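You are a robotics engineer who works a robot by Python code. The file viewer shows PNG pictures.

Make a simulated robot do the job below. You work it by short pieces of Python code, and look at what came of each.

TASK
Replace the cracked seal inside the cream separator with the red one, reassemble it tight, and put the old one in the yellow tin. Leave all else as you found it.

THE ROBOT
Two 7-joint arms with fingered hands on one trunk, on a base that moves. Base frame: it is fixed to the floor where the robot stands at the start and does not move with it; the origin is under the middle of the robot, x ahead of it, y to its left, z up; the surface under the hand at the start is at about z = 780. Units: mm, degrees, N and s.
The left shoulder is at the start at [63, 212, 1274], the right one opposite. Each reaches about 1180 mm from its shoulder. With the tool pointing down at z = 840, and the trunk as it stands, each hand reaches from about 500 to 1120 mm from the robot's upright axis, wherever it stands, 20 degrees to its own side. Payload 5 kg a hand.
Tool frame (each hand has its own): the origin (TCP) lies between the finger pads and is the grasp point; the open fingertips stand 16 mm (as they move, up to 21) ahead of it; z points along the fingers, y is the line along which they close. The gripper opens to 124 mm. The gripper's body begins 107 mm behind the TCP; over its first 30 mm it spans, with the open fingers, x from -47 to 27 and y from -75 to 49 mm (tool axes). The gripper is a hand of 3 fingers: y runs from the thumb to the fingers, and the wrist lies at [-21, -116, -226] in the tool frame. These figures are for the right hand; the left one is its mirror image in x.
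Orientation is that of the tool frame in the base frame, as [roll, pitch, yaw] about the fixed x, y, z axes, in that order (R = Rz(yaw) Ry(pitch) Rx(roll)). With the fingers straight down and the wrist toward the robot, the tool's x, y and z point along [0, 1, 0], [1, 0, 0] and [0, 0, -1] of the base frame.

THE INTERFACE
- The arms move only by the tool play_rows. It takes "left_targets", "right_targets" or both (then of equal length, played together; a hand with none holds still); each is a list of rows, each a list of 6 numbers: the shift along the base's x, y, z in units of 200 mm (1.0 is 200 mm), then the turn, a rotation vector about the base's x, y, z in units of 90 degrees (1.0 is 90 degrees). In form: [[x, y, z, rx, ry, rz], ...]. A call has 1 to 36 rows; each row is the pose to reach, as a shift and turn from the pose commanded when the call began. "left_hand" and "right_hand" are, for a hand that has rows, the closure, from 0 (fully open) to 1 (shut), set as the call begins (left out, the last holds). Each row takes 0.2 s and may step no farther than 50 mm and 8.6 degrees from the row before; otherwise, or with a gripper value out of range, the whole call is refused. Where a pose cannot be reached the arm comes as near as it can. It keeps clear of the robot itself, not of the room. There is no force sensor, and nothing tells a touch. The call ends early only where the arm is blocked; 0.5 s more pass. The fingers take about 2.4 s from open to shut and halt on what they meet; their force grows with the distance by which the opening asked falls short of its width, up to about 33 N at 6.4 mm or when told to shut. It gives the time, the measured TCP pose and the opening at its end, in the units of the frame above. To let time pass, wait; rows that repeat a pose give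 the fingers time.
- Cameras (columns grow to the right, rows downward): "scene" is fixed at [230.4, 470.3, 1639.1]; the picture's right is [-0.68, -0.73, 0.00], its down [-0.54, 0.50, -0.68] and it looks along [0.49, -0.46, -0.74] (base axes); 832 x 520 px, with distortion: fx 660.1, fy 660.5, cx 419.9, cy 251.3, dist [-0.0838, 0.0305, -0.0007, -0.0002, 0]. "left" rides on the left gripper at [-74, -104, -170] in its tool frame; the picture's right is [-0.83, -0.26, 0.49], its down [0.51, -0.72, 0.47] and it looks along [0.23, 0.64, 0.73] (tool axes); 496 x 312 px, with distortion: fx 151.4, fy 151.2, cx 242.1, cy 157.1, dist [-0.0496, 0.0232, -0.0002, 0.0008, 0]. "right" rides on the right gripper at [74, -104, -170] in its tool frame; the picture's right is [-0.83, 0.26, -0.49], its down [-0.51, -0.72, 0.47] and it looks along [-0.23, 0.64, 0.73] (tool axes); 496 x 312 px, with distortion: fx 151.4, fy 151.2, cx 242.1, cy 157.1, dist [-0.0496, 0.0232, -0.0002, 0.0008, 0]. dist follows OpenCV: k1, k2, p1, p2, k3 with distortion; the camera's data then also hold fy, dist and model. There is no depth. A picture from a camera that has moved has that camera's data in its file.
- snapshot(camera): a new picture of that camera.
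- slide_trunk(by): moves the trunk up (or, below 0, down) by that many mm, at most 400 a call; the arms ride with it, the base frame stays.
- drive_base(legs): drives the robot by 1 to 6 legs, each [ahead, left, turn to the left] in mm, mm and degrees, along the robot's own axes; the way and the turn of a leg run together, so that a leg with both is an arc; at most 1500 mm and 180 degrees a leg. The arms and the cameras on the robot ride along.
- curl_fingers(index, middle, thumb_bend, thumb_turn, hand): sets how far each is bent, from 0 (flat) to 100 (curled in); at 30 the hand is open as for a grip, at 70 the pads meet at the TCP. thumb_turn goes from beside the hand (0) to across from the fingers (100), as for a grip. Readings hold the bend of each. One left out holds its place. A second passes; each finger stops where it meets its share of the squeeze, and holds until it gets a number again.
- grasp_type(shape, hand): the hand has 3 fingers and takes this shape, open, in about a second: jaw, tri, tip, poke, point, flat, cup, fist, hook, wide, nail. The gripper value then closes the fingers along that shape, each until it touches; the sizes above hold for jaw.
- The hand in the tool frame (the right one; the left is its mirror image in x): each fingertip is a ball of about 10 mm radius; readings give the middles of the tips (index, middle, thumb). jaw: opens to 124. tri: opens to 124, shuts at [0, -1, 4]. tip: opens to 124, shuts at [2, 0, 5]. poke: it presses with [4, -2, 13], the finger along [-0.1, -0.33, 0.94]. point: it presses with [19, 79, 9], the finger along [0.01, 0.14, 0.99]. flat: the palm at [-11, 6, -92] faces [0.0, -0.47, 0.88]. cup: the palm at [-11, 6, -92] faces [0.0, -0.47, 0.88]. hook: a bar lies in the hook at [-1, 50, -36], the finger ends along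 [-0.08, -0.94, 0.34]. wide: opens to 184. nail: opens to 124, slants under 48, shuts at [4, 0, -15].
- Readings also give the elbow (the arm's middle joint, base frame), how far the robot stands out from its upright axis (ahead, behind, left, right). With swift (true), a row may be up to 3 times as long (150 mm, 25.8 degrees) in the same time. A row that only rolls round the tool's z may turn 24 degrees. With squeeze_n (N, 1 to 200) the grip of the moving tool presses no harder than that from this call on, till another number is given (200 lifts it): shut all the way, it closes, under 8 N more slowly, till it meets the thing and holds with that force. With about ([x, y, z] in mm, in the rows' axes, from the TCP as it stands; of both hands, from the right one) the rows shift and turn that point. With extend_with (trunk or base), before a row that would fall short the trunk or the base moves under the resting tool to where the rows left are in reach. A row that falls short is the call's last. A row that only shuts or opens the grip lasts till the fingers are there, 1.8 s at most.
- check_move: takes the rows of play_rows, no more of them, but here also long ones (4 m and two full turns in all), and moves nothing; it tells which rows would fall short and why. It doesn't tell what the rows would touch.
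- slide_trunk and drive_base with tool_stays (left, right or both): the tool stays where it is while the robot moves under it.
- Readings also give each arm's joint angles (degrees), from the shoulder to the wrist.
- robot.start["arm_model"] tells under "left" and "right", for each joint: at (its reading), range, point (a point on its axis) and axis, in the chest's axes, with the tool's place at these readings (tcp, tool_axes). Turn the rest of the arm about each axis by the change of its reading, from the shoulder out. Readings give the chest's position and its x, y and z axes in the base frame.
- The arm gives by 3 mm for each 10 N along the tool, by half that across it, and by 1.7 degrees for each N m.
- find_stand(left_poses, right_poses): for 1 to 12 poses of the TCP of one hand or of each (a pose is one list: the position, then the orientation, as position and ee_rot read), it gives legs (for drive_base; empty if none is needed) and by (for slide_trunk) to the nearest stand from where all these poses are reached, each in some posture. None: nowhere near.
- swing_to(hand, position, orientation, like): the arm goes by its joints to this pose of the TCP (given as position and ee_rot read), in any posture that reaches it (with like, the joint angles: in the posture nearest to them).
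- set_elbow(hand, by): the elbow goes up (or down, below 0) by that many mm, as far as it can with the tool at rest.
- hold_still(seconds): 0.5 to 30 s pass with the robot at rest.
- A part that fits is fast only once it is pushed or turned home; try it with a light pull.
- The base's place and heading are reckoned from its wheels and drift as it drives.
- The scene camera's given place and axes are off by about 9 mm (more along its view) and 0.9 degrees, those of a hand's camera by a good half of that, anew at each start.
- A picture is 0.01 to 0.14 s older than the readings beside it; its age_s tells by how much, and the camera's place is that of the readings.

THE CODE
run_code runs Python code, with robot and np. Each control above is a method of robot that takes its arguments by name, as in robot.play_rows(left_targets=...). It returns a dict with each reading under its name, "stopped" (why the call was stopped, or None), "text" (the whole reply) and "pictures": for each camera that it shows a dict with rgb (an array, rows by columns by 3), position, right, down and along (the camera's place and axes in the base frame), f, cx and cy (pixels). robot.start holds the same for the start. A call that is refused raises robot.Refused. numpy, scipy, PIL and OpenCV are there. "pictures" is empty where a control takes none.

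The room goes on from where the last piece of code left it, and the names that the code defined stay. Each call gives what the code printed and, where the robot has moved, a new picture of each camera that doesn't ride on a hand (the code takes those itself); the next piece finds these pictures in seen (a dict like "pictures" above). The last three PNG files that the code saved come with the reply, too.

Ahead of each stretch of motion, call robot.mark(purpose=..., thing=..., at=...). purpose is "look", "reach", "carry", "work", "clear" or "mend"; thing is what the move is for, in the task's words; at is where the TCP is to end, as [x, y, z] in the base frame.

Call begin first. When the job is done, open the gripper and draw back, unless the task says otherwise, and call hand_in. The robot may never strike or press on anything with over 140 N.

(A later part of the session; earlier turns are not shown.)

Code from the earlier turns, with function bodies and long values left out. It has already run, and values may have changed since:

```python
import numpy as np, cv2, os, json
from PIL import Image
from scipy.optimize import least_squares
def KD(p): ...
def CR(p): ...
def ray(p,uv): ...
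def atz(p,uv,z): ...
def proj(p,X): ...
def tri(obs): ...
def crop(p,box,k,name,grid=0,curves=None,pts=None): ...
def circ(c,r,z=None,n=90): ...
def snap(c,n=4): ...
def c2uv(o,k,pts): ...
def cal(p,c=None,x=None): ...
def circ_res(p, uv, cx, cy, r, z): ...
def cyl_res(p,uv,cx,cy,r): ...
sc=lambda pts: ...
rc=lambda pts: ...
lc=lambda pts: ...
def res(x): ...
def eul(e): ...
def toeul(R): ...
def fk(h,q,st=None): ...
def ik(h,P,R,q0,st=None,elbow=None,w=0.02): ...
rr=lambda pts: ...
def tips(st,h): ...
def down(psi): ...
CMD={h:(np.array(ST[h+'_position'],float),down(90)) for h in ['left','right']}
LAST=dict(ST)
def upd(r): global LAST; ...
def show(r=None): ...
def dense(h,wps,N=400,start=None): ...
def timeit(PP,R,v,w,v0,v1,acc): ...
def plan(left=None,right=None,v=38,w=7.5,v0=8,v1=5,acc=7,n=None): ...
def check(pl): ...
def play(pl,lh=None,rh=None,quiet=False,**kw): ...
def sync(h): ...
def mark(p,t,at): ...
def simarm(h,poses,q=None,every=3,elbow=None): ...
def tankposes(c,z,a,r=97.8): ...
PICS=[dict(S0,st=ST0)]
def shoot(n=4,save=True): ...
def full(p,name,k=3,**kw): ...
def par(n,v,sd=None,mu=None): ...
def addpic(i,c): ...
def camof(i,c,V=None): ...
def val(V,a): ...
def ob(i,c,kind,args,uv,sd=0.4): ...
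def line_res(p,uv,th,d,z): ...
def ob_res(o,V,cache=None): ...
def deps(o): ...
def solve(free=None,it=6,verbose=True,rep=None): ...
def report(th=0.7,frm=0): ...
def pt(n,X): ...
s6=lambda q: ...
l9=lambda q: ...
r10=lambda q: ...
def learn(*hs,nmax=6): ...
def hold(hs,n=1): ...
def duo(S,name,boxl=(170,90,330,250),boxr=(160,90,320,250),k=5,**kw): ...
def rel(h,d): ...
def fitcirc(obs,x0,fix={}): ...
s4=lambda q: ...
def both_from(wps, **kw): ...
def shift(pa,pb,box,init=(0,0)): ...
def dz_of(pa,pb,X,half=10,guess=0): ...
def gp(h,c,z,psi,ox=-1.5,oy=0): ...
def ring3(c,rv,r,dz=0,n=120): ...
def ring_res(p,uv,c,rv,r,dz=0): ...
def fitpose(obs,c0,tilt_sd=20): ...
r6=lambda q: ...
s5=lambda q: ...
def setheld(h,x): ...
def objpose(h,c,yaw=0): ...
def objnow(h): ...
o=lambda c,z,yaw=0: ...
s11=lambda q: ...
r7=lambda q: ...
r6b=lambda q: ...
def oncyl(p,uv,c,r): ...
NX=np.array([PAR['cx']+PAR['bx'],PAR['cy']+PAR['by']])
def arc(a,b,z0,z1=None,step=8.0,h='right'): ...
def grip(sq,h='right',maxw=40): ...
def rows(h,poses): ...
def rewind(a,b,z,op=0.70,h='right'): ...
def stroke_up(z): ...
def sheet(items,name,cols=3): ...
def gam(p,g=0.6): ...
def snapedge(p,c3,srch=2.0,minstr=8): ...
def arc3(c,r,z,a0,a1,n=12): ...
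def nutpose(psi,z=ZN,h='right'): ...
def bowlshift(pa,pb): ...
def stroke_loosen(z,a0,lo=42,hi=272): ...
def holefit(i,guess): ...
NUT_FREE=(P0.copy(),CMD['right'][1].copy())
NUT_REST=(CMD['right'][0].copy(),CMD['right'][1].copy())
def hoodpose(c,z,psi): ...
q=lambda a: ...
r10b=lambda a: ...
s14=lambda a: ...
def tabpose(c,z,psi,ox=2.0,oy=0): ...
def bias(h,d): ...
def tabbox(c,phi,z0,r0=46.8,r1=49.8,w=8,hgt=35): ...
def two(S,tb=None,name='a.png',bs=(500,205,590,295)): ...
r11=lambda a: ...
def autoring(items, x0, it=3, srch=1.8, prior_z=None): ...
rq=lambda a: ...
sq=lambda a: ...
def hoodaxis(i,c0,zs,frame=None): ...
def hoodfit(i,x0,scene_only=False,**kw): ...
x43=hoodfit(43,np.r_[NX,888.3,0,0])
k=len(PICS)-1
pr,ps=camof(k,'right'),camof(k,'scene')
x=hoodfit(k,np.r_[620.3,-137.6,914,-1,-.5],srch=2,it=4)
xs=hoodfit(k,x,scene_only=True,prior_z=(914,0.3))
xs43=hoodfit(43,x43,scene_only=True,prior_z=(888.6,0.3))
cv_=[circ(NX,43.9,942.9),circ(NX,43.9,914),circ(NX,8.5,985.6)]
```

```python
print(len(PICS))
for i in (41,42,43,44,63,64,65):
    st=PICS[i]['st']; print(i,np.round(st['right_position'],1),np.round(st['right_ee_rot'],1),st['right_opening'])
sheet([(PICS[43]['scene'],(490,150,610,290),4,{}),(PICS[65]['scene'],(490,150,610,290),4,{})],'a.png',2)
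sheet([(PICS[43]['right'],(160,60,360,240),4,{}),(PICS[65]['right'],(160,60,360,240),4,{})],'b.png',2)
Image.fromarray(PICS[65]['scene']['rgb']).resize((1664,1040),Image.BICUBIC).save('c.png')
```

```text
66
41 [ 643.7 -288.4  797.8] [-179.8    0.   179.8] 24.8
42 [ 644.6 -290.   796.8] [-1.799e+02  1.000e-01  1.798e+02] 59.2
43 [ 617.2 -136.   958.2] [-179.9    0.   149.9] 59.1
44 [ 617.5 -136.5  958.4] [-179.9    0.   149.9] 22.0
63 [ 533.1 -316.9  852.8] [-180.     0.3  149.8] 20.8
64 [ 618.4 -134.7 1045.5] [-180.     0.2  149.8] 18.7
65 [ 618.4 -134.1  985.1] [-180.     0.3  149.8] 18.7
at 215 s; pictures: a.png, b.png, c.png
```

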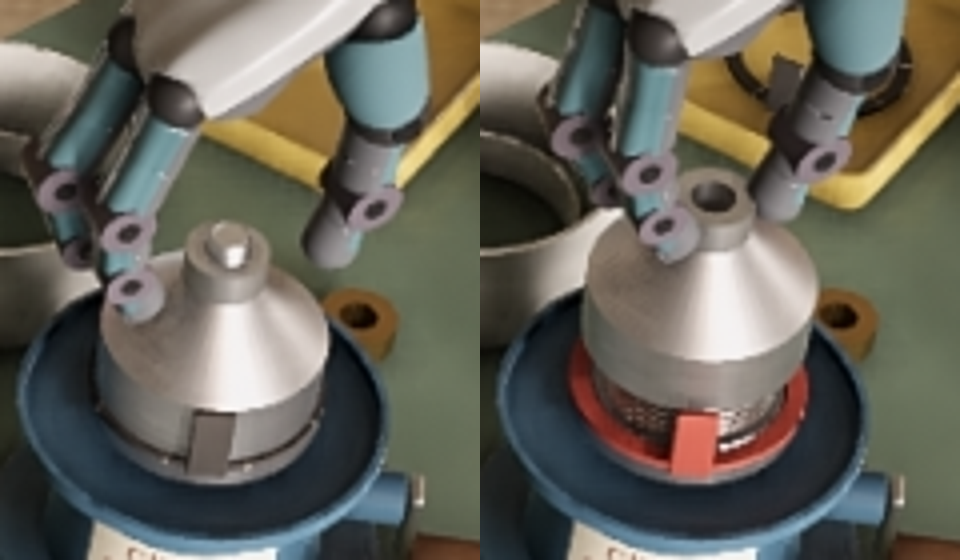

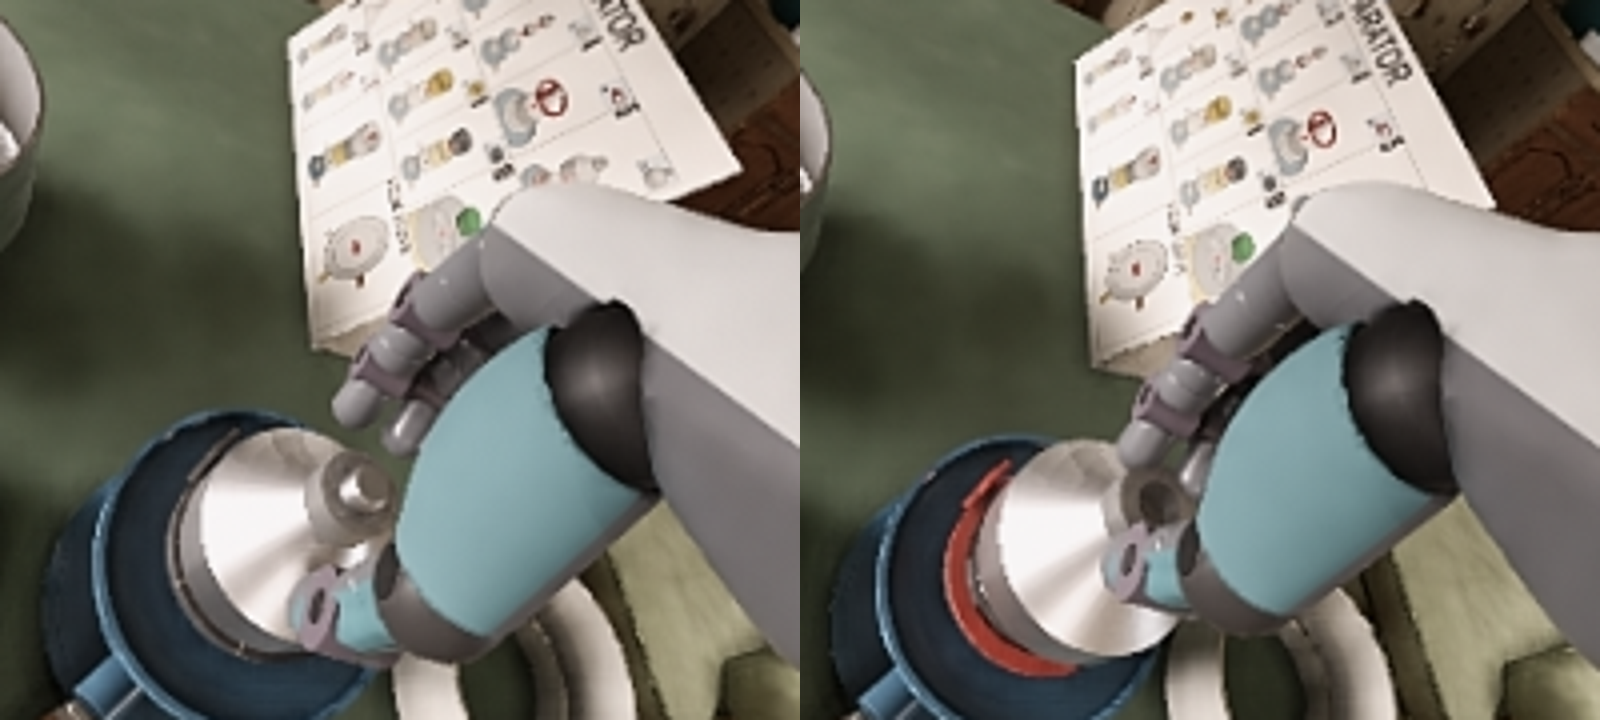

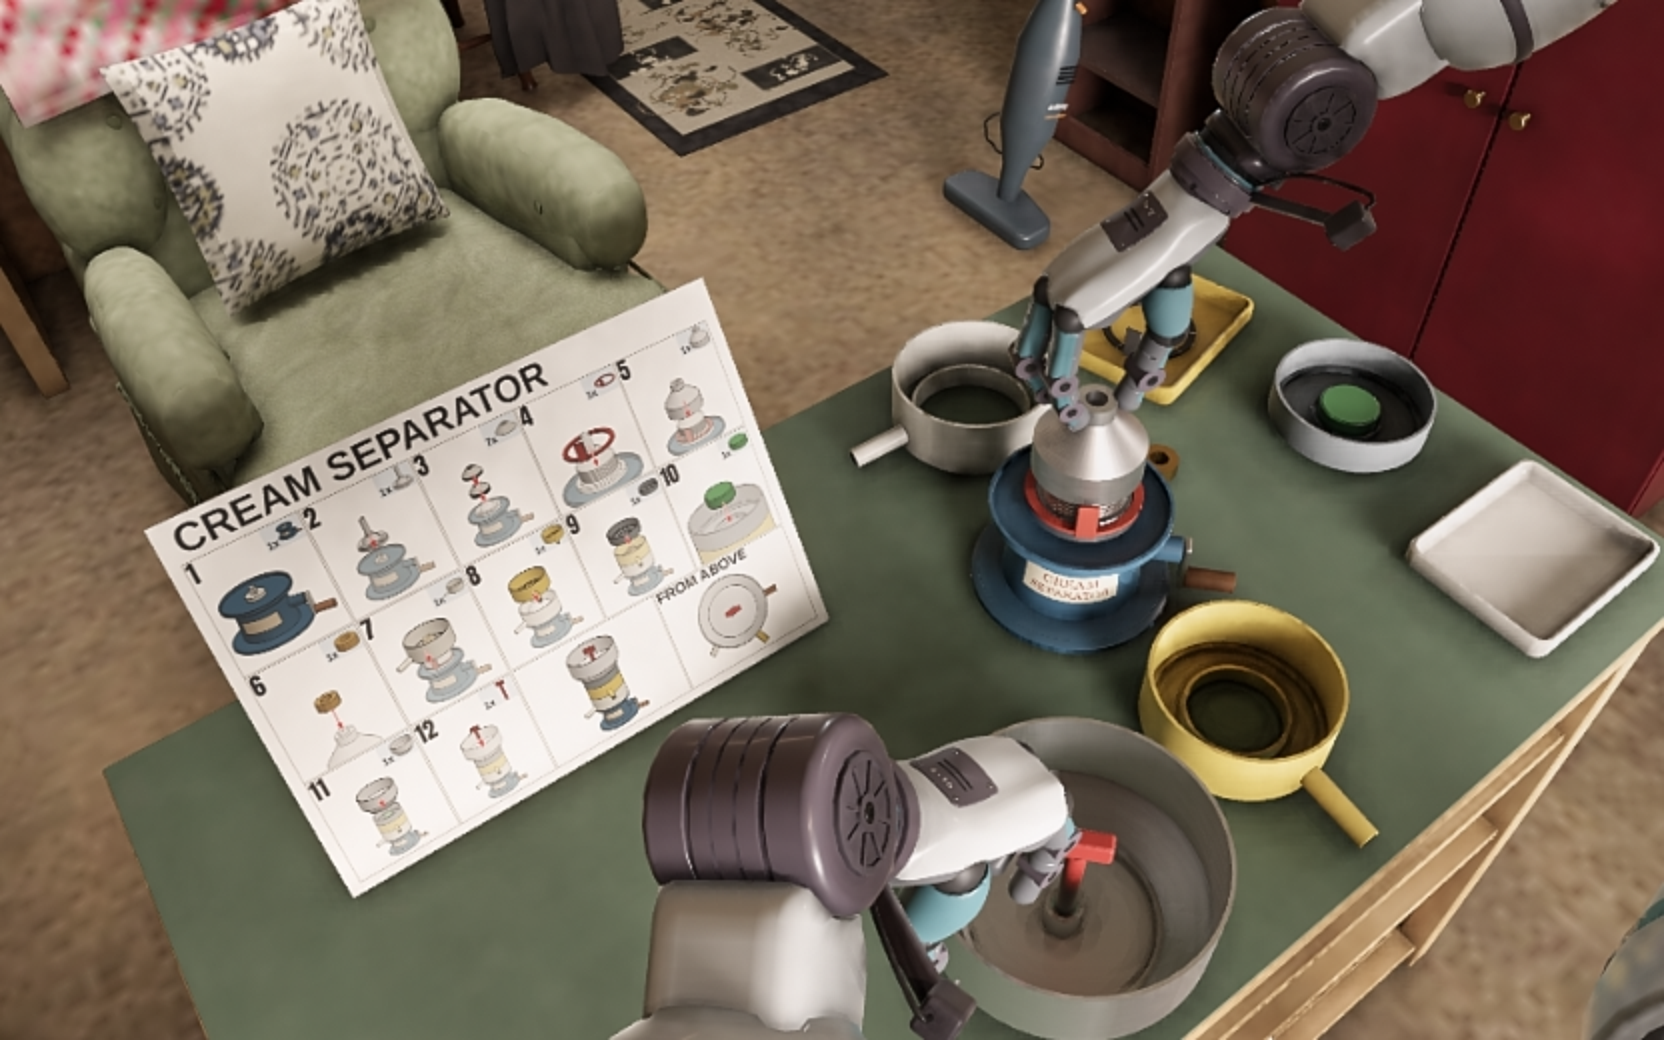

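```python
tgt=CMD['right'][0]+[-1.3,1.2,-22]
mark('carry','hood',tgt+[0,0,-4])
pl=plan(right=[rel('right',[-1.2,1.1,-2]),rel('right',[-1.3,1.2,-6]),rel('right',[-1.3,1.2,-22])],v=4,v0=2,v1=3,acc=2)
print(len(pl['right']))
play(pl)
d=shoot()
i=len(PICS)-1
x=hoodfit(i,[618.6,-134.5,892,0,0])
print('bowl',bowlshift(PICS[65],PICS[i]))
sheet([(PICS[43]['scene'],(490,150,610,290),5,{}),(PICS[i]['scene'],(490,150,610,290),5,{})],'a.png',2)
sheet([(PICS[44]['right'],(160,130,300,240),5,{}),(PICS[i]['right'],(160,130,300,240),5,{})],'b.png',2)
```

```text
6
t 216.8 stopped None trunk [-465.0, 98.0]
  left [420.2, 209.6, 942.0] [180.0, 0.0, -0.2] cmd [419.8 209.2 940.1] open 49.7 jaw elbow [138.5, 617.9, 1029.5] 
     q [33.6, 59.1, -13.7, 136.3, 90.2, -81.4, -39.2] tips [[-8.5, 33.5, 5.3], [15.7, 33.7, 5.2], [-0.5, -36.2, 3.5]]
  right [617.6, -131.9, 961.6] [-180.0, 0.2, 149.8] cmd [ 617.5 -132.4  962.1] open 18.7 wide elbow [372.1, -533.5, 1450.8] 
     q [-31.2, 135.7, 33.0, 120.2, 96.3, -15.3, 2.6] tips [[8.8, 16.7, 5.1], [-14.9, 16.8, 4.4], [1.6, -25.6, 4.3]]
pics # 66
pose [ 6.185e+02 -1.351e+02  8.907e+02 -5.000e-01 -7.000e-01] sd [0.2 0.2 0.3 0.4 0.4] n 117 med 0.21 [0.04, -0.19, 0.42, 1.02, -0.11, 0.01]
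bowl [array([0.19, 0.37]), array([0.1 , 0.22]), array([ 0.63, -0.  ])]
at 217 s; pictures: scene, a.png, b.png
```

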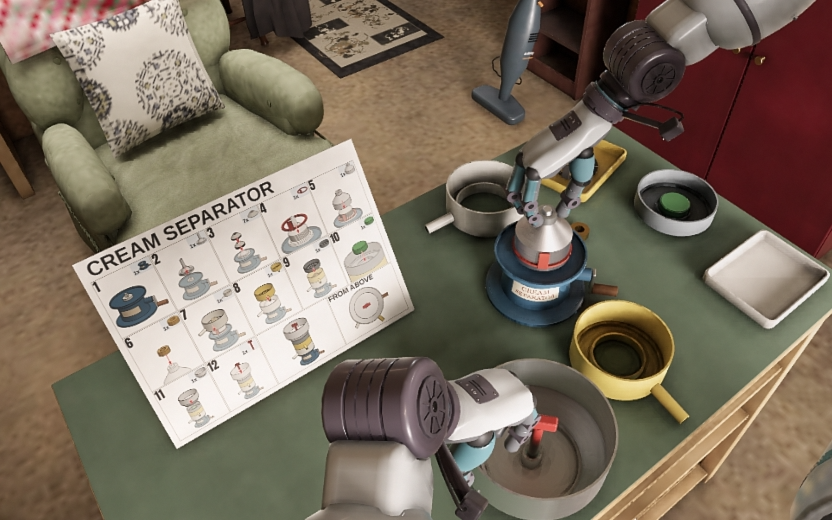

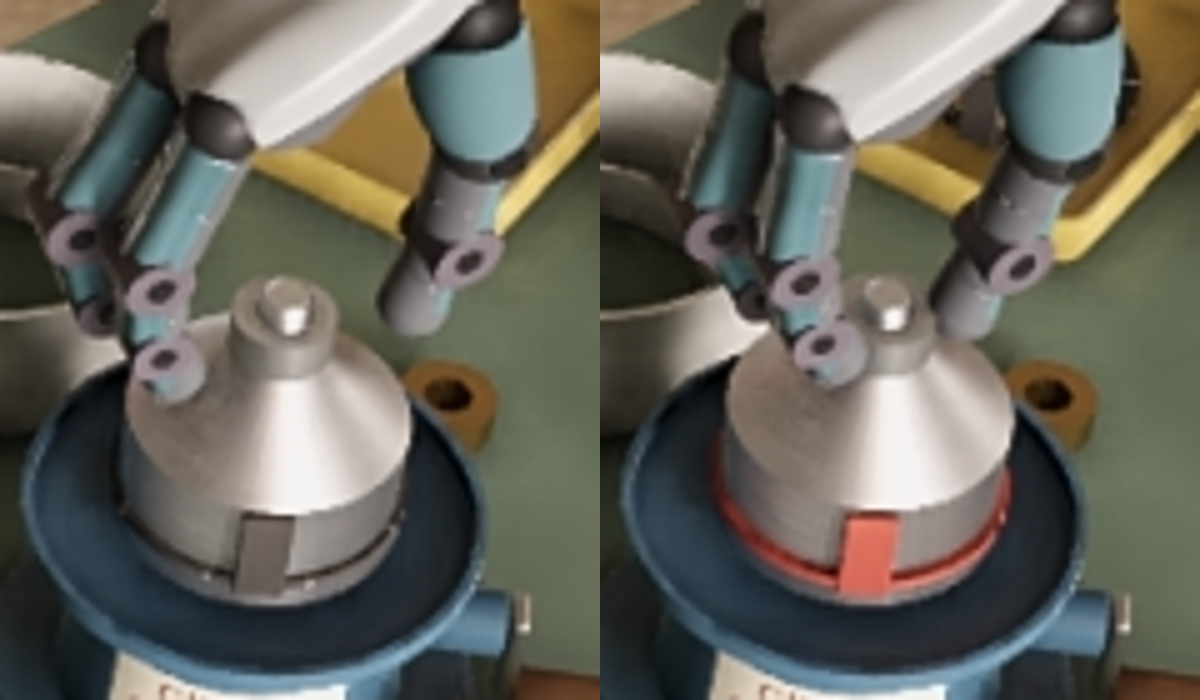

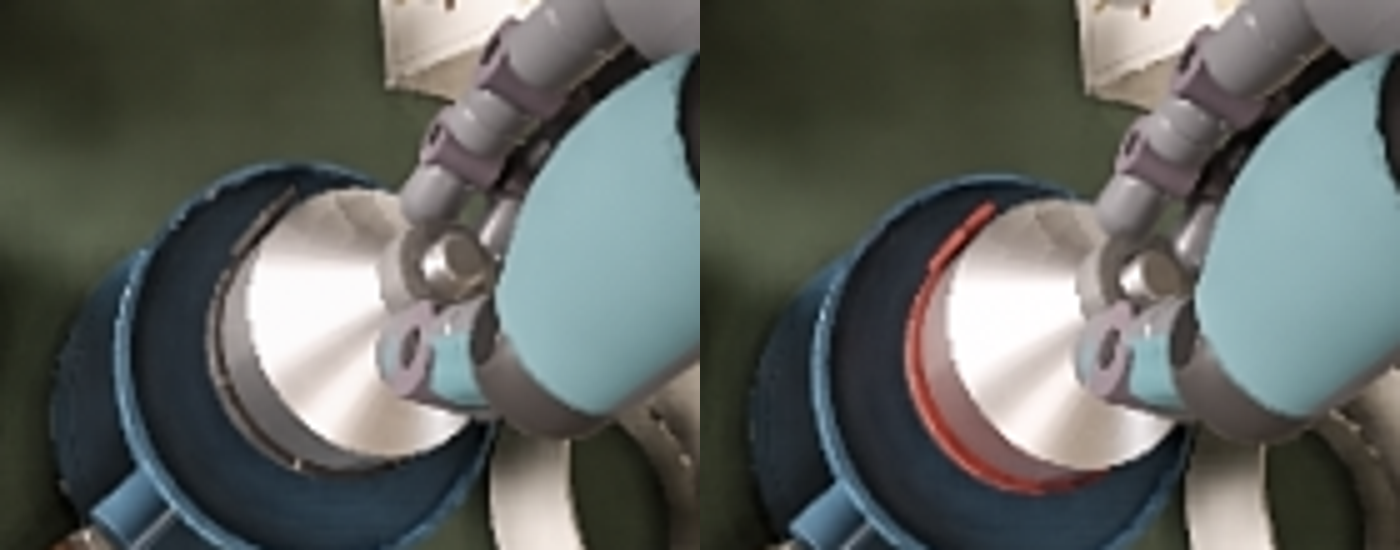

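```python
print('vs seated',shift(PICS[43]['scene'],PICS[66]['scene'],(548,222,574,256)), dz_of(PICS[43]['scene'],PICS[66]['scene'],np.r_[NX+43.9*np.array([np.cos(np.radians(175)),np.sin(np.radians(175))]),917.2],7))
mark('work','hood',CMD['right'][0]+[0,0,-3.5])
play({'right':[rel('right',[0,0,-2]),rel('right',[0,0,-3.5])]})
d=shoot(); i=len(PICS)-1
print('vs before',shift(PICS[66]['scene'],PICS[i]['scene'],(548,222,574,256)),'vs seated',shift(PICS[43]['scene'],PICS[i]['scene'],(548,222,574,256)))
x=hoodfit(i,[618.6,-134.5,889,0,0]); x=hoodfit(44,[618.6,-134.5,889,0,0])
sheet([(PICS[43]['scene'],(510,190,590,280),7,{}),(PICS[i]['scene'],(510,190,590,280),7,{})],'a.png',2)
```

```text
vs seated (array([ 0.45976681, -0.8023212 ]), np.float32(0.99101394)) (2.0, array([ 0.37, -0.88]), np.float32(0.982))
t 217.7 stopped None trunk [-465.0, 98.0]
  left [419.9, 209.5, 942.1] [180.0, 0.0, -0.2] cmd [419.8 209.2 940.1] open 49.7 jaw elbow [142.0, 616.0, 1028.5] 
     q [33.9, 59.2, -13.5, 136.5, 90.4, -81.5, -39.0] tips [[-8.5, 33.5, 5.3], [15.7, 33.7, 5.2], [-0.5, -36.2, 3.5]]
  right [617.6, -131.8, 960.1] [-180.0, 0.3, 149.8] cmd [ 617.5 -132.4  958.6] open 18.7 wide elbow [368.9, -545.1, 1434.6] 
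     q [-33.1, 133.5, 36.4, 120.2, 93.7, -18.2, 3.8] tips [[8.8, 16.7, 5.1], [-14.9, 16.8, 4.4], [0.5, -26.3, 3.8]]
pics # 67
vs before (array([-0.71586197,  0.87100825]), np.float32(0.99634105)) vs seated (array([-0.25520723,  0.06566133]), np.float32(0.9906737))
pose [ 6.182e+02 -1.345e+02  8.880e+02 -2.800e+00  5.000e-01] sd [0.3 0.3 0.5 0.4 0.4] n 128 med 0.37 [0.05, 0.33, 0.17, -0.01, -0.48, 0.15]
pose [ 617.9 -137.1  886.2   -2.     1.6] sd [0.2 0.2 0.4 0.4 0.4] n 136 med 0.46 [0.11, 0.15, 1.02, 0.39, -1.1, 0.0]
at 218 s; pictures: scene, a.png
```

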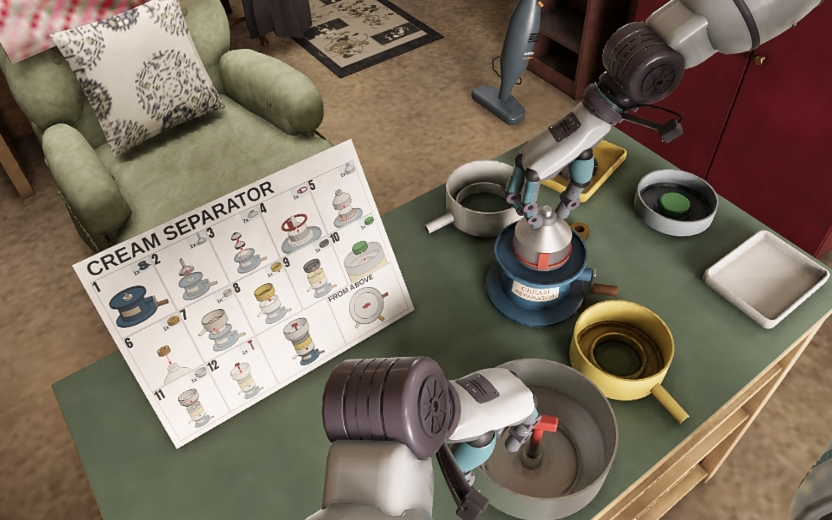

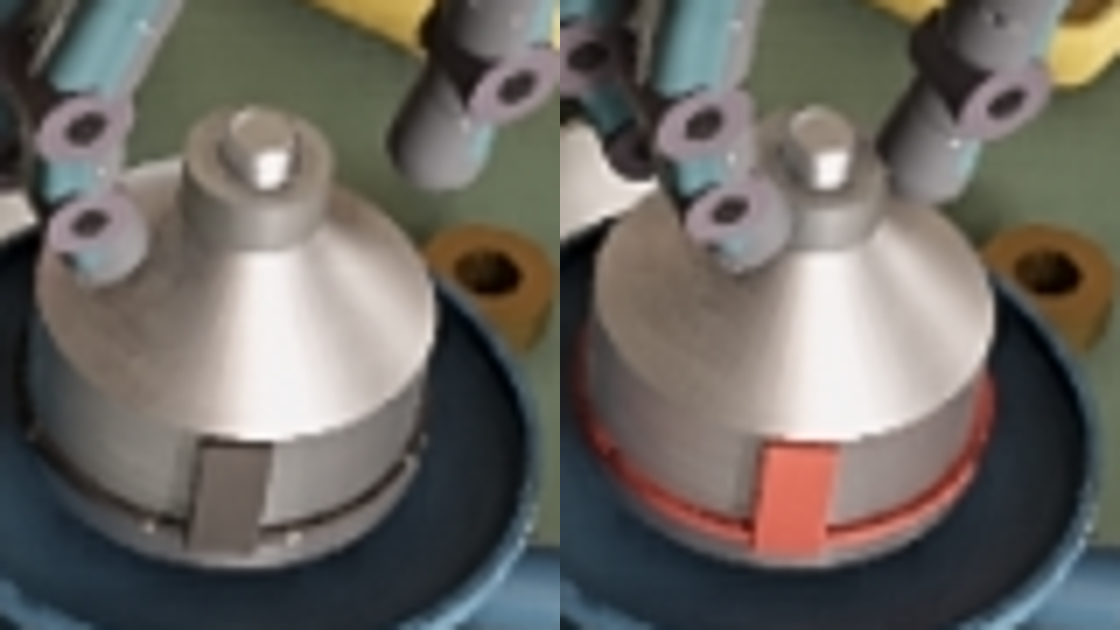

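```python
print('nut moved?',shift(PICS[43]['scene'],PICS[67]['scene'],(574,220,592,240)), NUT_REST[0],NUT_FREE[0])
P0=CMD['right'][0].copy()
mark('clear','hood',P0+[0,0,35])
play({'right':[rel('right',[0,0,1.0])]*2},rh=0.68,quiet=True)
print(LAST['right_opening'])
tg=gp('right',np.array([644.3,-290.2]),797.6,180,ox=0,oy=0)
pl=plan(right=[(P0+[0,0,30],150),(P0+[5,-40,48],156),(np.array([640,-265,965.]),175),(np.r_[tg[0][:2],880],180),tg],v=36,v0=8,v1=4,acc=7)
for P,R in pl['right']: print(P.round(0),end=' ')
ok=check(pl)
```

```text
nut moved? (array([-0.02735933, -0.00085053]), np.float32(0.99915034)) [ 645.  -290.   796.5] [ 619.45366649 -135.87618942  983.9       ]
25.3
[ 617. -132.  970.] [ 617. -132.  988.] [ 620. -150. 1002.] [ 623. -179. 1006.] [ 629. -212.  998.] [ 636. -243.  984.] [ 640. -267.  962.] [ 643. -281.  931.] [ 644. -289.  897.] [ 644. -290.  865.] [ 644. -290.  838.] [ 644. -290.  818.] [ 644. -290.  805.] [ 644. -290.  798.] 14 rows: every row is in reach
at 219 s; pictures: scene
```

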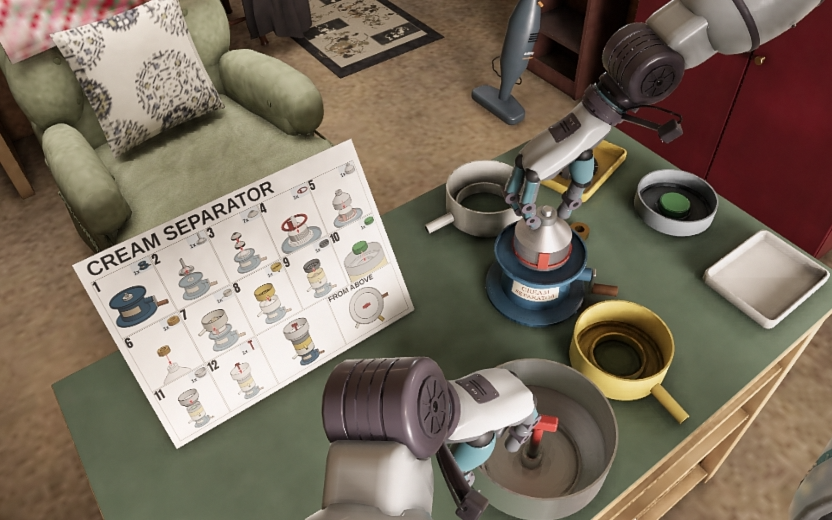

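```python
d=shoot(); show()
sheet([(PICS[43]['scene'],(510,170,600,280),6,{}),(d['scene'],(510,170,600,280),6,{})],'a.png',2)
```

```text
pics # 68
t 218.6 stopped None trunk [-465.0, 98.0]
  left [420.0, 209.5, 942.1] [180.0, 0.0, -0.2] cmd [419.8 209.2 940.1] open 49.7 jaw elbow [139.0, 617.1, 1030.4] 
     q [33.9, 59.2, -13.5, 136.5, 90.4, -81.5, -39.0] tips [[-8.5, 33.5, 5.3], [15.7, 33.7, 5.2], [-0.5, -36.2, 3.5]]
  right [619.4, -130.7, 959.7] [-180.0, 0.3, 149.8] cmd [ 617.5 -132.4  959.6] open 25.3 wide elbow [369.2, -544.3, 1435.1] 
     q [-33.1, 133.5, 36.4, 120.2, 93.5, -18.1, 3.9] tips [[9.4, 21.3, 4.1], [-16.2, 19.9, 4.9], [0.3, -29.0, 3.7]]
at 219 s; pictures: a.png
```

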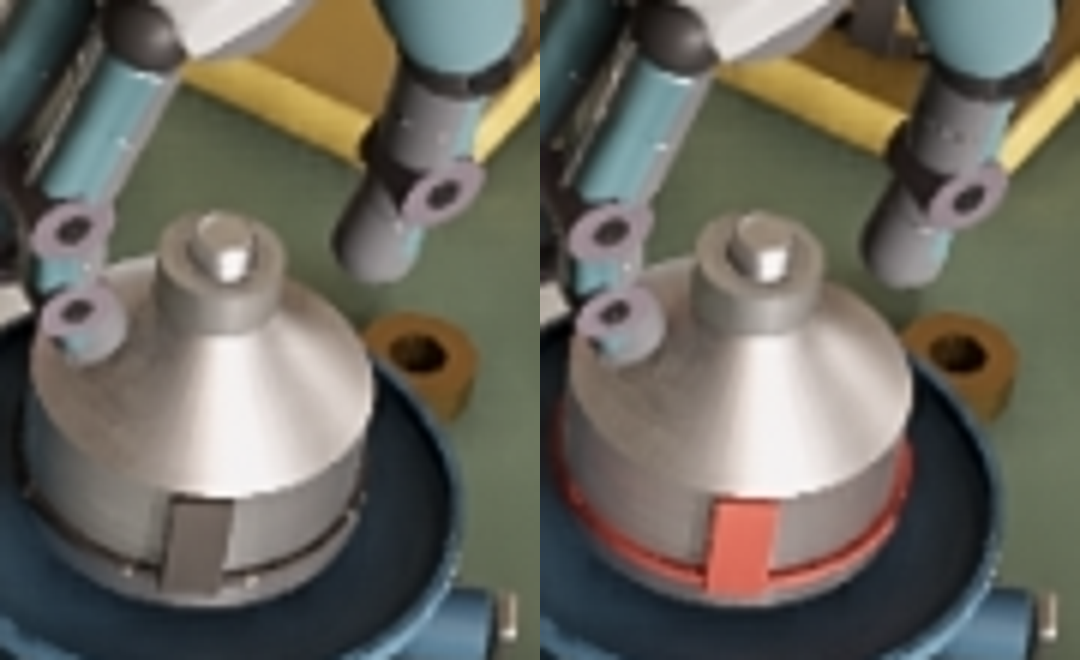

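```python
mark('reach','nut',tg[0])
play(pl,rh=0.68)
d=shoot(); i=len(PICS)-1
sheet([(PICS[41]['right'],(190,120,310,230),5,{}),(PICS[42]['right'],(190,120,310,230),5,{}),(d['right'],(190,120,310,230),5,{})],'a.png',3)
for j in (38,39,40,41,42):
    st=PICS[j]['st']; print(j,np.round(st['right_position'],1),np.round(st['right_ee_rot'],1),st['right_opening'],st['right_fingertips'])
```

```text
t 222.5 stopped None trunk [-465.0, 98.0]
  left [420.0, 209.2, 942.2] [180.0, 0.0, -0.2] cmd [419.8 209.2 940.1] open 49.7 jaw elbow [139.6, 618.4, 1031.3] 
     q [33.5, 59.1, -13.7, 136.3, 90.1, -81.4, -39.2] tips [[-8.5, 33.5, 5.3], [15.7, 33.7, 5.2], [-0.5, -36.2, 3.5]]
  right [646.1, -290.8, 799.6] [179.9, 0.1, -180.0] cmd [ 644.3 -290.2  797.6] open 58.1 wide elbow [357.5, -592.3, 1279.7] 
     q [-60.1, 124.5, 49.3, 93.7, 139.3, -40.6, -87.1] tips [[7.8, 38.8, 5.4], [-15.4, 38.8, 5.2], [0.2, -41.8, 4.0]]
pics # 69
38 [ 619.5 -135.5  979.9] [179.7   0.3 -88.2] 25.6 [[8.5, 23.2, 4.8], [-16.0, 19.8, 4.7], [0.9, -24.2, 2.7]]
39 [ 619.4 -137.7  980. ] [-180.     0.    45.1] 56.1 [[8.0, 37.6, 4.5], [-15.3, 38.0, 4.2], [0.3, -39.4, 2.6]]
40 [ 618.2 -137.6  984.8] [ 1.799e+02  1.000e-01 -9.210e+01] 24.6 [[8.7, 22.6, 5.6], [-15.1, 18.9, 5.2], [-0.1, -27.0, 2.5]]
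41 [ 643.7 -288.4  797.8] [-179.8    0.   179.8] 24.8 [[7.8, 22.0, 5.4], [-16.5, 18.0, 4.6], [-0.1, -27.0, 2.5]]
42 [ 644.6 -290.   796.8] [-1.799e+02  1.000e-01  1.798e+02] 59.2 [[8.4, 38.7, 4.7], [-15.8, 39.6, 4.7], [0.9, -41.1, 3.7]]
at 223 s; pictures: scene, a.png
```

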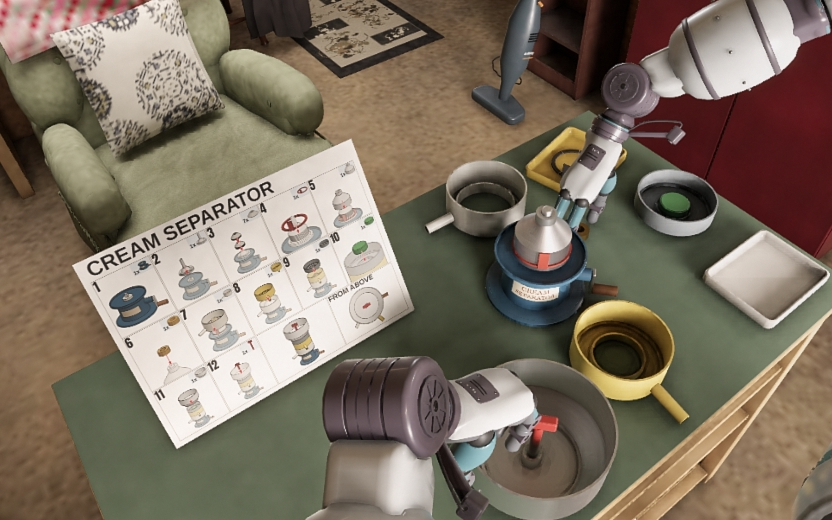

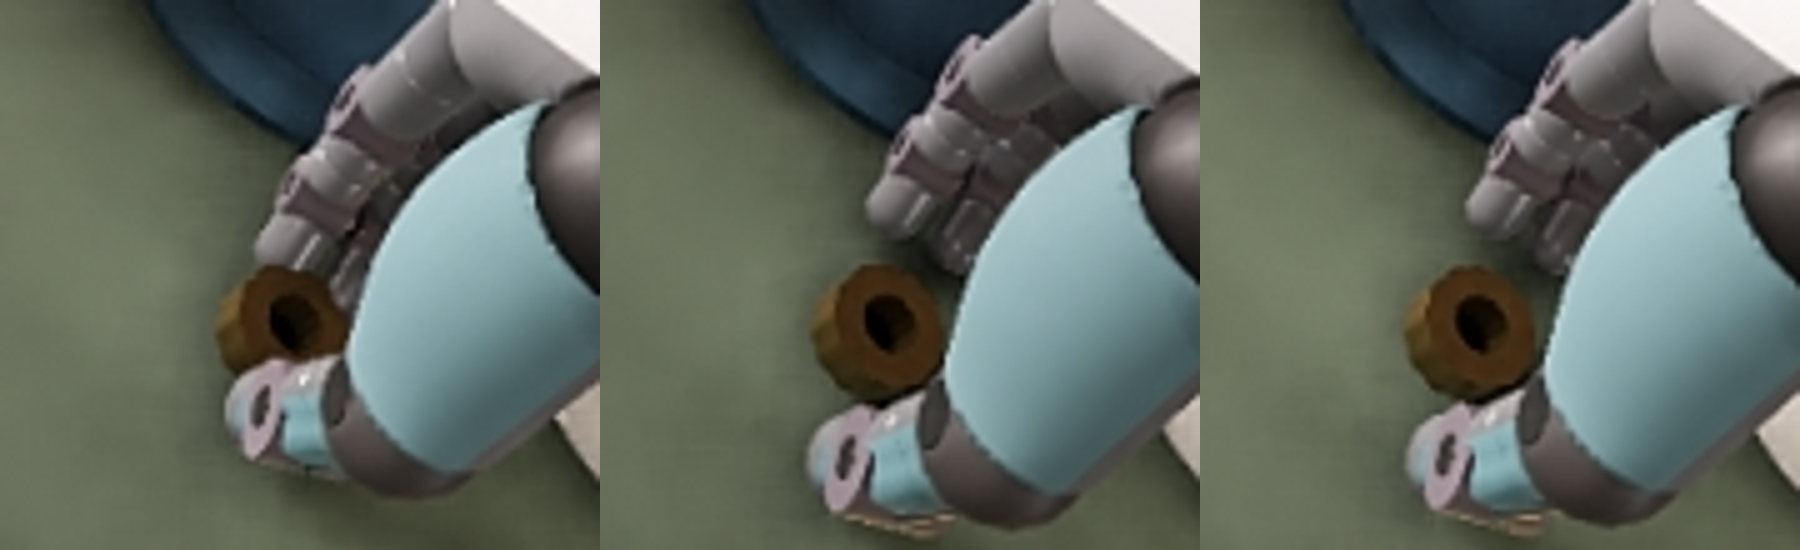

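```python
tg=rel('right',[-0.6,0.3,-1.4])
mark('reach','nut',tg[0])
play({'right':[tg]},quiet=True,rh=0.70)
grip(18)
show()
d=shoot(); i=len(PICS)-1
sheet([(PICS[40]['right'],(220,150,280,215),8,{}),(PICS[41]['right'],(220,150,280,215),8,{}),(d['right'],(220,150,280,215),8,{})],'a.png',3)
```

```text
gripped 28.5 [[7.9, 24.1, 5.7], [-15.9, 19.0, 5.8], [0.2, -30.3, 4.3]]
t 224.7 stopped None trunk [-465.0, 98.0]
  left [420.0, 209.5, 942.1] [180.0, 0.0, -0.2] cmd [419.8 209.2 940.1] open 49.7 jaw elbow [139.6, 618.4, 1031.3] 
     q [33.5, 59.1, -13.7, 136.3, 90.1, -81.4, -39.3] tips [[-8.5, 33.5, 5.3], [15.7, 33.7, 5.2], [-0.5, -36.2, 3.5]]
  right [644.8, -289.4, 796.5] [179.9, 0.1, -180.0] cmd [ 643.7 -289.9  796.2] open 28.5 wide elbow [357.7, -590.5, 1279.2] 
     q [-60.3, 124.5, 49.4, 93.7, 139.3, -40.6, -87.3] tips [[7.9, 24.1, 5.7], [-15.9, 19.0, 5.8], [0.2, -30.3, 4.3]]
pics # 70
at 225 s; pictures: scene, a.png
```

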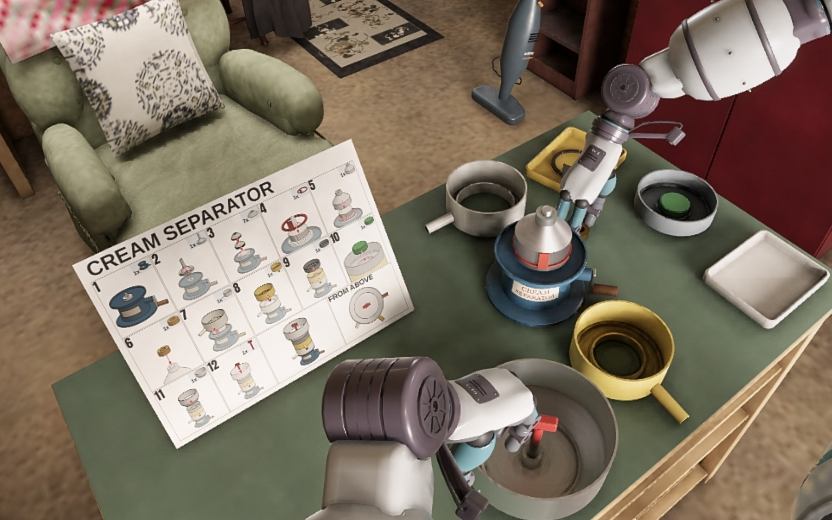

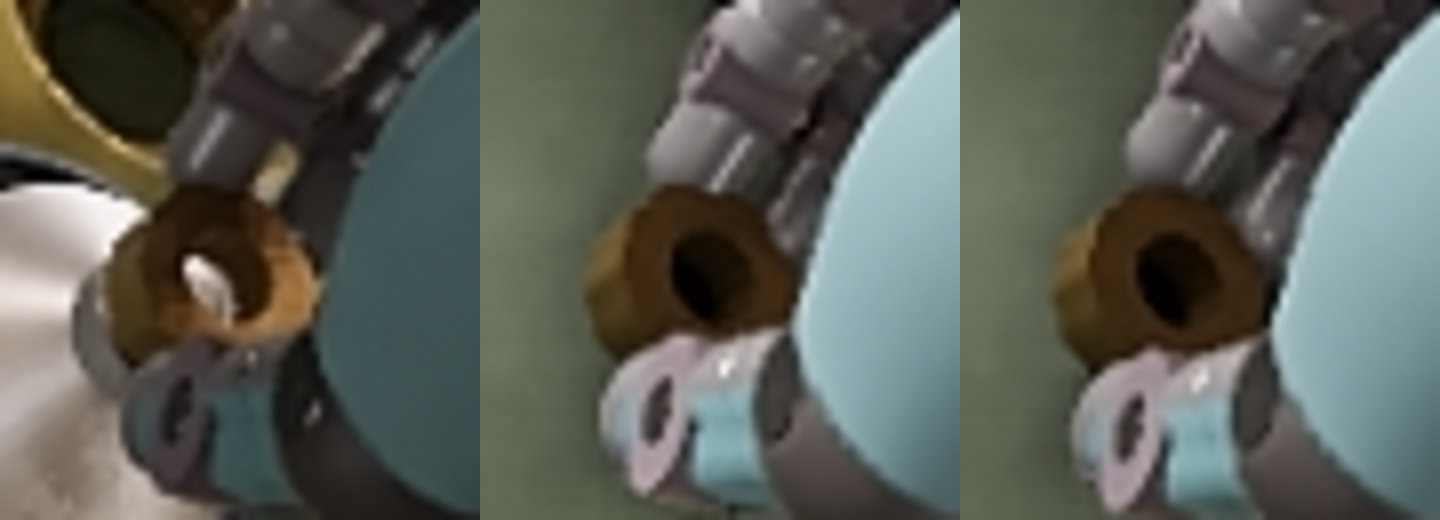

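```python
def nutin(i,ztop,c0):
    p=cal(PICS[i]['right']); c=np.array(c0,float); r=8.3
    for _ in range(3):
        uv=snapedge(p,arc3(c,r,ztop,0,350,30),srch=2.0 if _==0 else 1.3,minstr=3)
        s_=least_squares(lambda x:circ_res(p,uv,x[0],x[1],x[2],ztop),np.r_[c,r],loss='soft_l1',f_scale=.3); c=s_.x[:2]; r=s_.x[2]
    st=PICS[i]['st']; t=(np.r_[c,ztop]-st['right_position'])@eul(st['right_ee_rot'])
    print(i,'hole',c.round(1),'r',round(r,1),'in tool',t.round(1),'n',len(uv),'rms',np.std(s_.fun).round(2)); return c,t
for j,uvh in ((70,(246.5,184.3)),(41,(248.6,183.8))):
    c0=atz(cal(PICS[j]['right']),np.array(uvh),795.2); print(c0)
    c,t=nutin(j,795.2,np.ravel(c0)[:2])
    if j==70: TN=t
P0=CMD['right'][0].copy()
def nutat(c,ztop,psi):
    R=down(psi); return (np.r_[c,ztop]-R@TN,R)
tg=nutat(NX,990,268); print(tg[0])
pl=plan(right=[(P0+[0,0,60],184),(np.array([641,-272,950.]),210),(np.array([630,-205,1012.]),245),(tg[0]+[0,-3,16],267),tg],v=34,v0=6,v1=4,acc=7)
for P,R in pl['right']: print(P.round(0),end=' ')
ok=check(pl)
```

```text
[ 642.83554312 -290.44607514  795.2       ]
70 hole [ 643.3 -290.2] r 8.3 in tool [ 1.5 -0.8  1.3] n 30 rms 0.4
[ 643.96083426 -288.40756718  795.2       ]
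41 hole [ 644.1 -288.8] r 8.5 in tool [-0.4 -0.3  2.6] n 23 rms 0.09
[ 617.89596346 -134.03662064  991.29595611]
[ 644. -290.  806.] [ 644. -290.  822.] [ 644. -290.  845.] [ 644. -289.  872.] [ 643. -286.  900.] [ 642. -279.  927.] [ 641. -272.  951.] [ 640. -263.  968.] [ 637. -249.  985.] [ 635. -233. 1000.] [ 632. -216. 1010.] [ 629. -197. 1012.] [ 623. -170. 1011.] [ 619. -149. 1010.] [ 618. -138. 1008.] [ 618. -135.  999.] [ 618. -134.  991.] 17 rows: every row is in reach
at 225 s; pictures: scene
```

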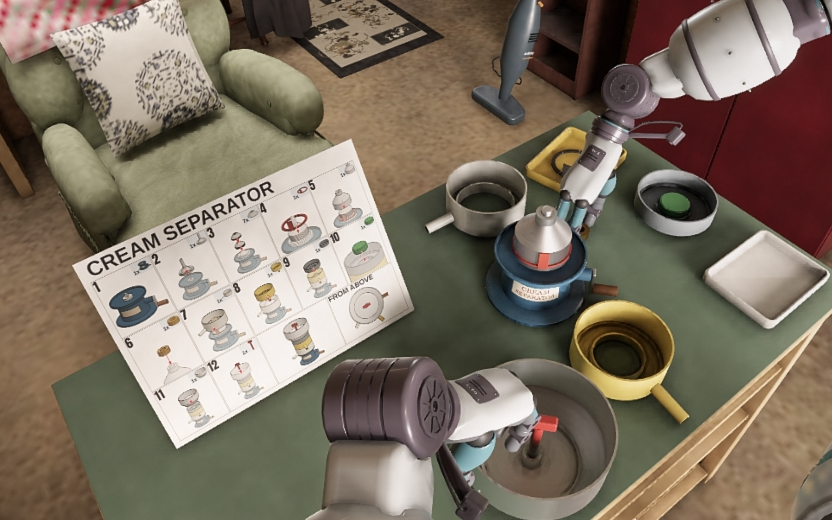

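```python
mark('carry','nut',tg[0]+[0,0,-10])
play(pl)
d=shoot(); i=len(PICS)-1
sheet([(PICS[40]['right'],(200,140,300,230),6,{}),(d['right'],(200,140,300,230),6,{})],'a.png',2)
sheet([(PICS[40]['scene'],(520,170,585,240),9,{}),(d['scene'],(520,170,585,240),9,{})],'b.png',2)
print(shift(PICS[70]['right'],d['right'],(238,175,256,193)))
hoodaxis(i,NX,917.2); hoodaxis(40,NX,917.2);hoodaxis(38,NX,917.2)
```

```text
t 228.6 stopped None trunk [-465.0, 98.0]
  left [419.8, 209.5, 942.1] [180.0, 0.0, -0.2] cmd [419.8 209.2 940.1] open 49.7 jaw elbow [138.9, 616.7, 1026.8] 
     q [33.7, 59.1, -13.6, 136.4, 90.3, -81.5, -39.1] tips [[-8.5, 33.5, 5.3], [15.7, 33.7, 5.2], [-0.5, -36.2, 3.5]]
  right [618.0, -132.5, 992.2] [-180.0, -0.1, -92.2] cmd [ 617.9 -134.   991.3] open 26.1 wide elbow [475.5, -447.8, 1352.3] 
     q [-53.1, 146.7, 64.8, 93.9, 131.0, -92.6, -125.7] tips [[7.6, 22.3, 4.8], [-15.2, 17.3, 4.6], [-0.5, -27.3, 2.7]]
pics # 71
(array([ 0.20393112, -6.70026312]), np.float32(0.5695046))
71 hood axis [ 618.8 -134.1] in tool [ 1.5 -0.8 75. ] rms 0.11 24
40 hood axis [ 617.6 -134.9] in tool [-2.5  0.6 67.6] rms 0.14 24
38 hood axis [ 616.3 -134.5] in tool [-0.8  2.8 62.7] rms 0.18 24
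at 229 s; pictures: scene, a.png, b.png
```

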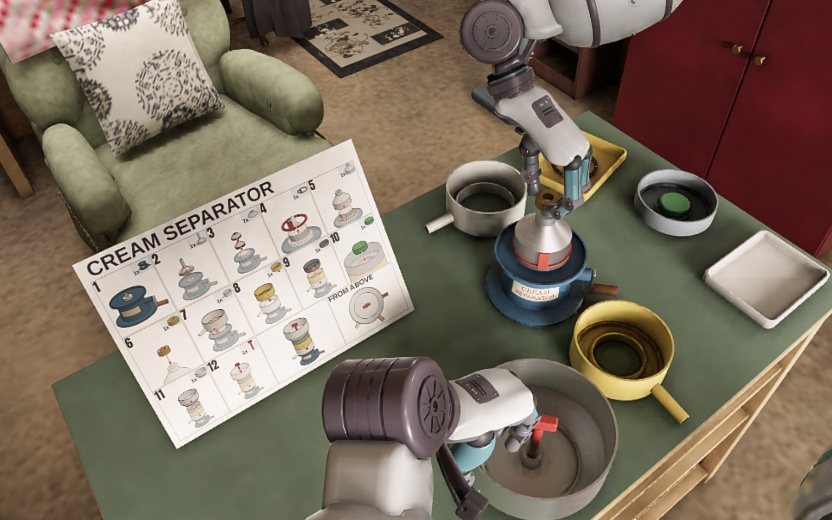

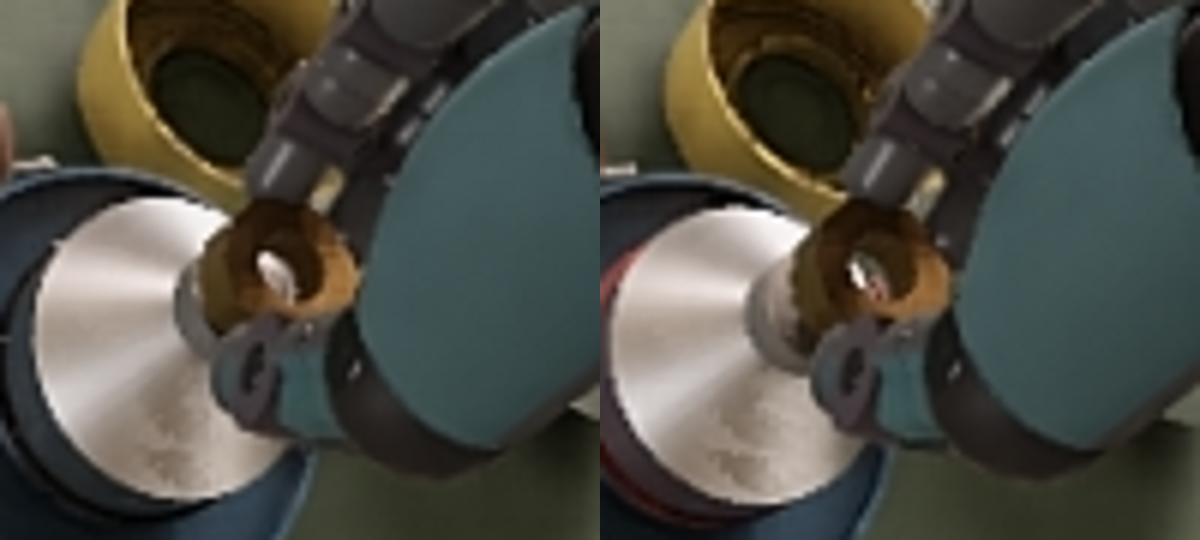

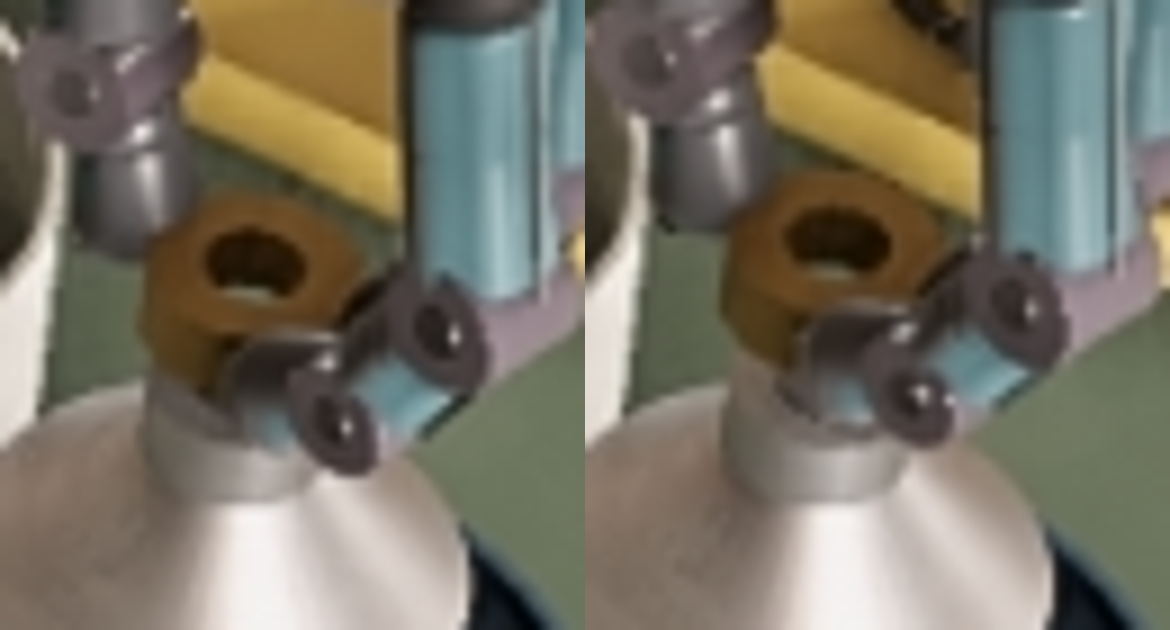

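```python
def nutrel(i,z0,c0=None,verbose=True):
    ps,pr=cal(PICS[i]['scene']),cal(PICS[i]['right']); psi=PICS[i]['st']['right_ee_rot'][2]
    # hood axis seen by each camera (shoulder circle)
    ax={}
    for k,p,a0,a1 in (('s',ps,60,200),('r',pr,psi-70,psi+90)):
        c=NX.copy()
        for _ in range(3):
            uv=snapedge(p,arc3(c,43.9,917.2,a0,a1,n=24),srch=2.0)
            if k=='s': uv=np.r_[uv,snapedge(p,arc3(c,43.9,917.2,215,250,n=6),srch=2.0),snapedge(p,arc3(c,43.9,917.2,10,50,n=6),srch=2.0)]
            c=least_squares(lambda x:circ_res(p,uv,x[0],x[1],43.9,917.2),c,loss='soft_l1',f_scale=.3).x
        ax[k]=c
    x=np.r_[[0,0] if c0 is None else c0,z0,8.3]
    for _ in range(4):
        us=snapedge(ps,arc3(ax['s']+x[:2],x[3],x[2],0,350,30),srch=1.8 if _==0 else 1.2,minstr=3)
        ur=snapedge(pr,arc3(ax['r']+x[:2],x[3],x[2],0,350,30),srch=1.8 if _==0 else 1.2,minstr=3)
        f=lambda y:np.r_[circ_res(ps,us,*(ax['s']+y[:2]),y[3],y[2]),circ_res(pr,ur,*(ax['r']+y[:2]),y[3],y[2])]
        s_=least_squares(f,x,loss='soft_l1',f_scale=.3); x=s_.x
    print(i,'axis s',ax['s'].round(1),'r',ax['r'].round(1),'nut off',x[:2].round(1),'top',x[2].round(1),'r',x[3].round(1),'n',len(us),len(ur),'rms',np.std(s_.fun).round(2))
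    return x,ax,(ps,pr)
x,ax,(ps,pr)=nutrel(71,990)
sheet([(ps,(530,180,575,225),12,dict(curves=[arc3(ax['s']+x[:2],x[3],x[2],0,360,40),arc3(ax['s'],16,960,0,360,40)])),(pr,(220,160,265,205),12,dict(curves=[arc3(ax['r']+x[:2],x[3],x[2],0,360,40),arc3(ax['r'],16,960,0,360,40)]))],'a.png',2)
_=nutrel(40,983); _=nutrel(38,979); _=nutrel(39,980); _=nutrel(23,973)
```

```text
71 axis s [ 618.8 -134.4] r [ 618.8 -134.1] nut off [0.9 1. ] top 991.5 r 8.5 n 30 28 rms 0.41
40 axis s [ 618.6 -134.9] r [ 617.6 -134.9] nut off [ 1.9 -1.3] top 984.1 r 8.4 n 30 27 rms 0.39
38 axis s [ 619.3 -135.1] r [ 616.3 -134.5] nut off [0.  1.3] top 981.0 r 7.8 n 30 30 rms 0.48
39 axis s [ 618.6 -134.9] r [ 618.3 -136.3] nut off [-1.1  2.6] top 983.8 r 7.8 n 27 30 rms 0.6
Traceback (most recent call last):
  File "code82", line 10, in <lambda>
    c=least_squares(lambda x:circ_res(p,uv,x[0],x[1],43.9,917.2),c,loss='soft_l1',f_scale=.3).x
                             ~~~~~~~~^^^^^^^^^^^^^^^^^^^^^^^^^^^
  File "code4", line 15, in circ_res
    P=atz(p,uv,z).reshape(-1,3)
      ~~~^^^^^^^^
  File "code2", line 16, in atz
    d=ray(p,uv); o=np.array(p['position'],float)
  File "code2", line 12, in ray
    n=cv2.undistortPointsIter(uv,K,D,None,None,(cv2.TERM_CRITERIA_COUNT|cv2.TERM_CRITERIA_EPS,50,1e-9)).reshape(-1,2)
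      ~~~~~~~~~~~~~~~~~~~~~~~^^^^^^^^^^^^^^^^^^^^^^^^^^^^^^^^^^^^^^^^^^^^^^^^^^^^^^^^^^^^^^^^^^^^^^^^^^
cv2.error: OpenCV(4.12.0) /io/opencv/modules/calib3d/src/undistort.dispatch.cpp:347: error: (-215:Assertion failed) CV_IS_MAT(_src) && CV_IS_MAT(_dst) && (_src->rows == 1 || _src->cols == 1) && (_dst->rows == 1 || _dst->cols == 1) && _src->cols + _src->rows - 1 == _dst->rows + _dst->cols - 1 && (CV_MAT_TYPE(_src->type) == CV_32FC2 || CV_MAT_TYPE(_src->type) == CV_64FC2) && (CV_MAT_TYPE(_dst->type) == CV_32FC2 || CV_MAT_TYPE(_dst->type) == CV_64FC2) in function 'cvUndistortPointsInternal'
at 229 s; pictures: a.png
```

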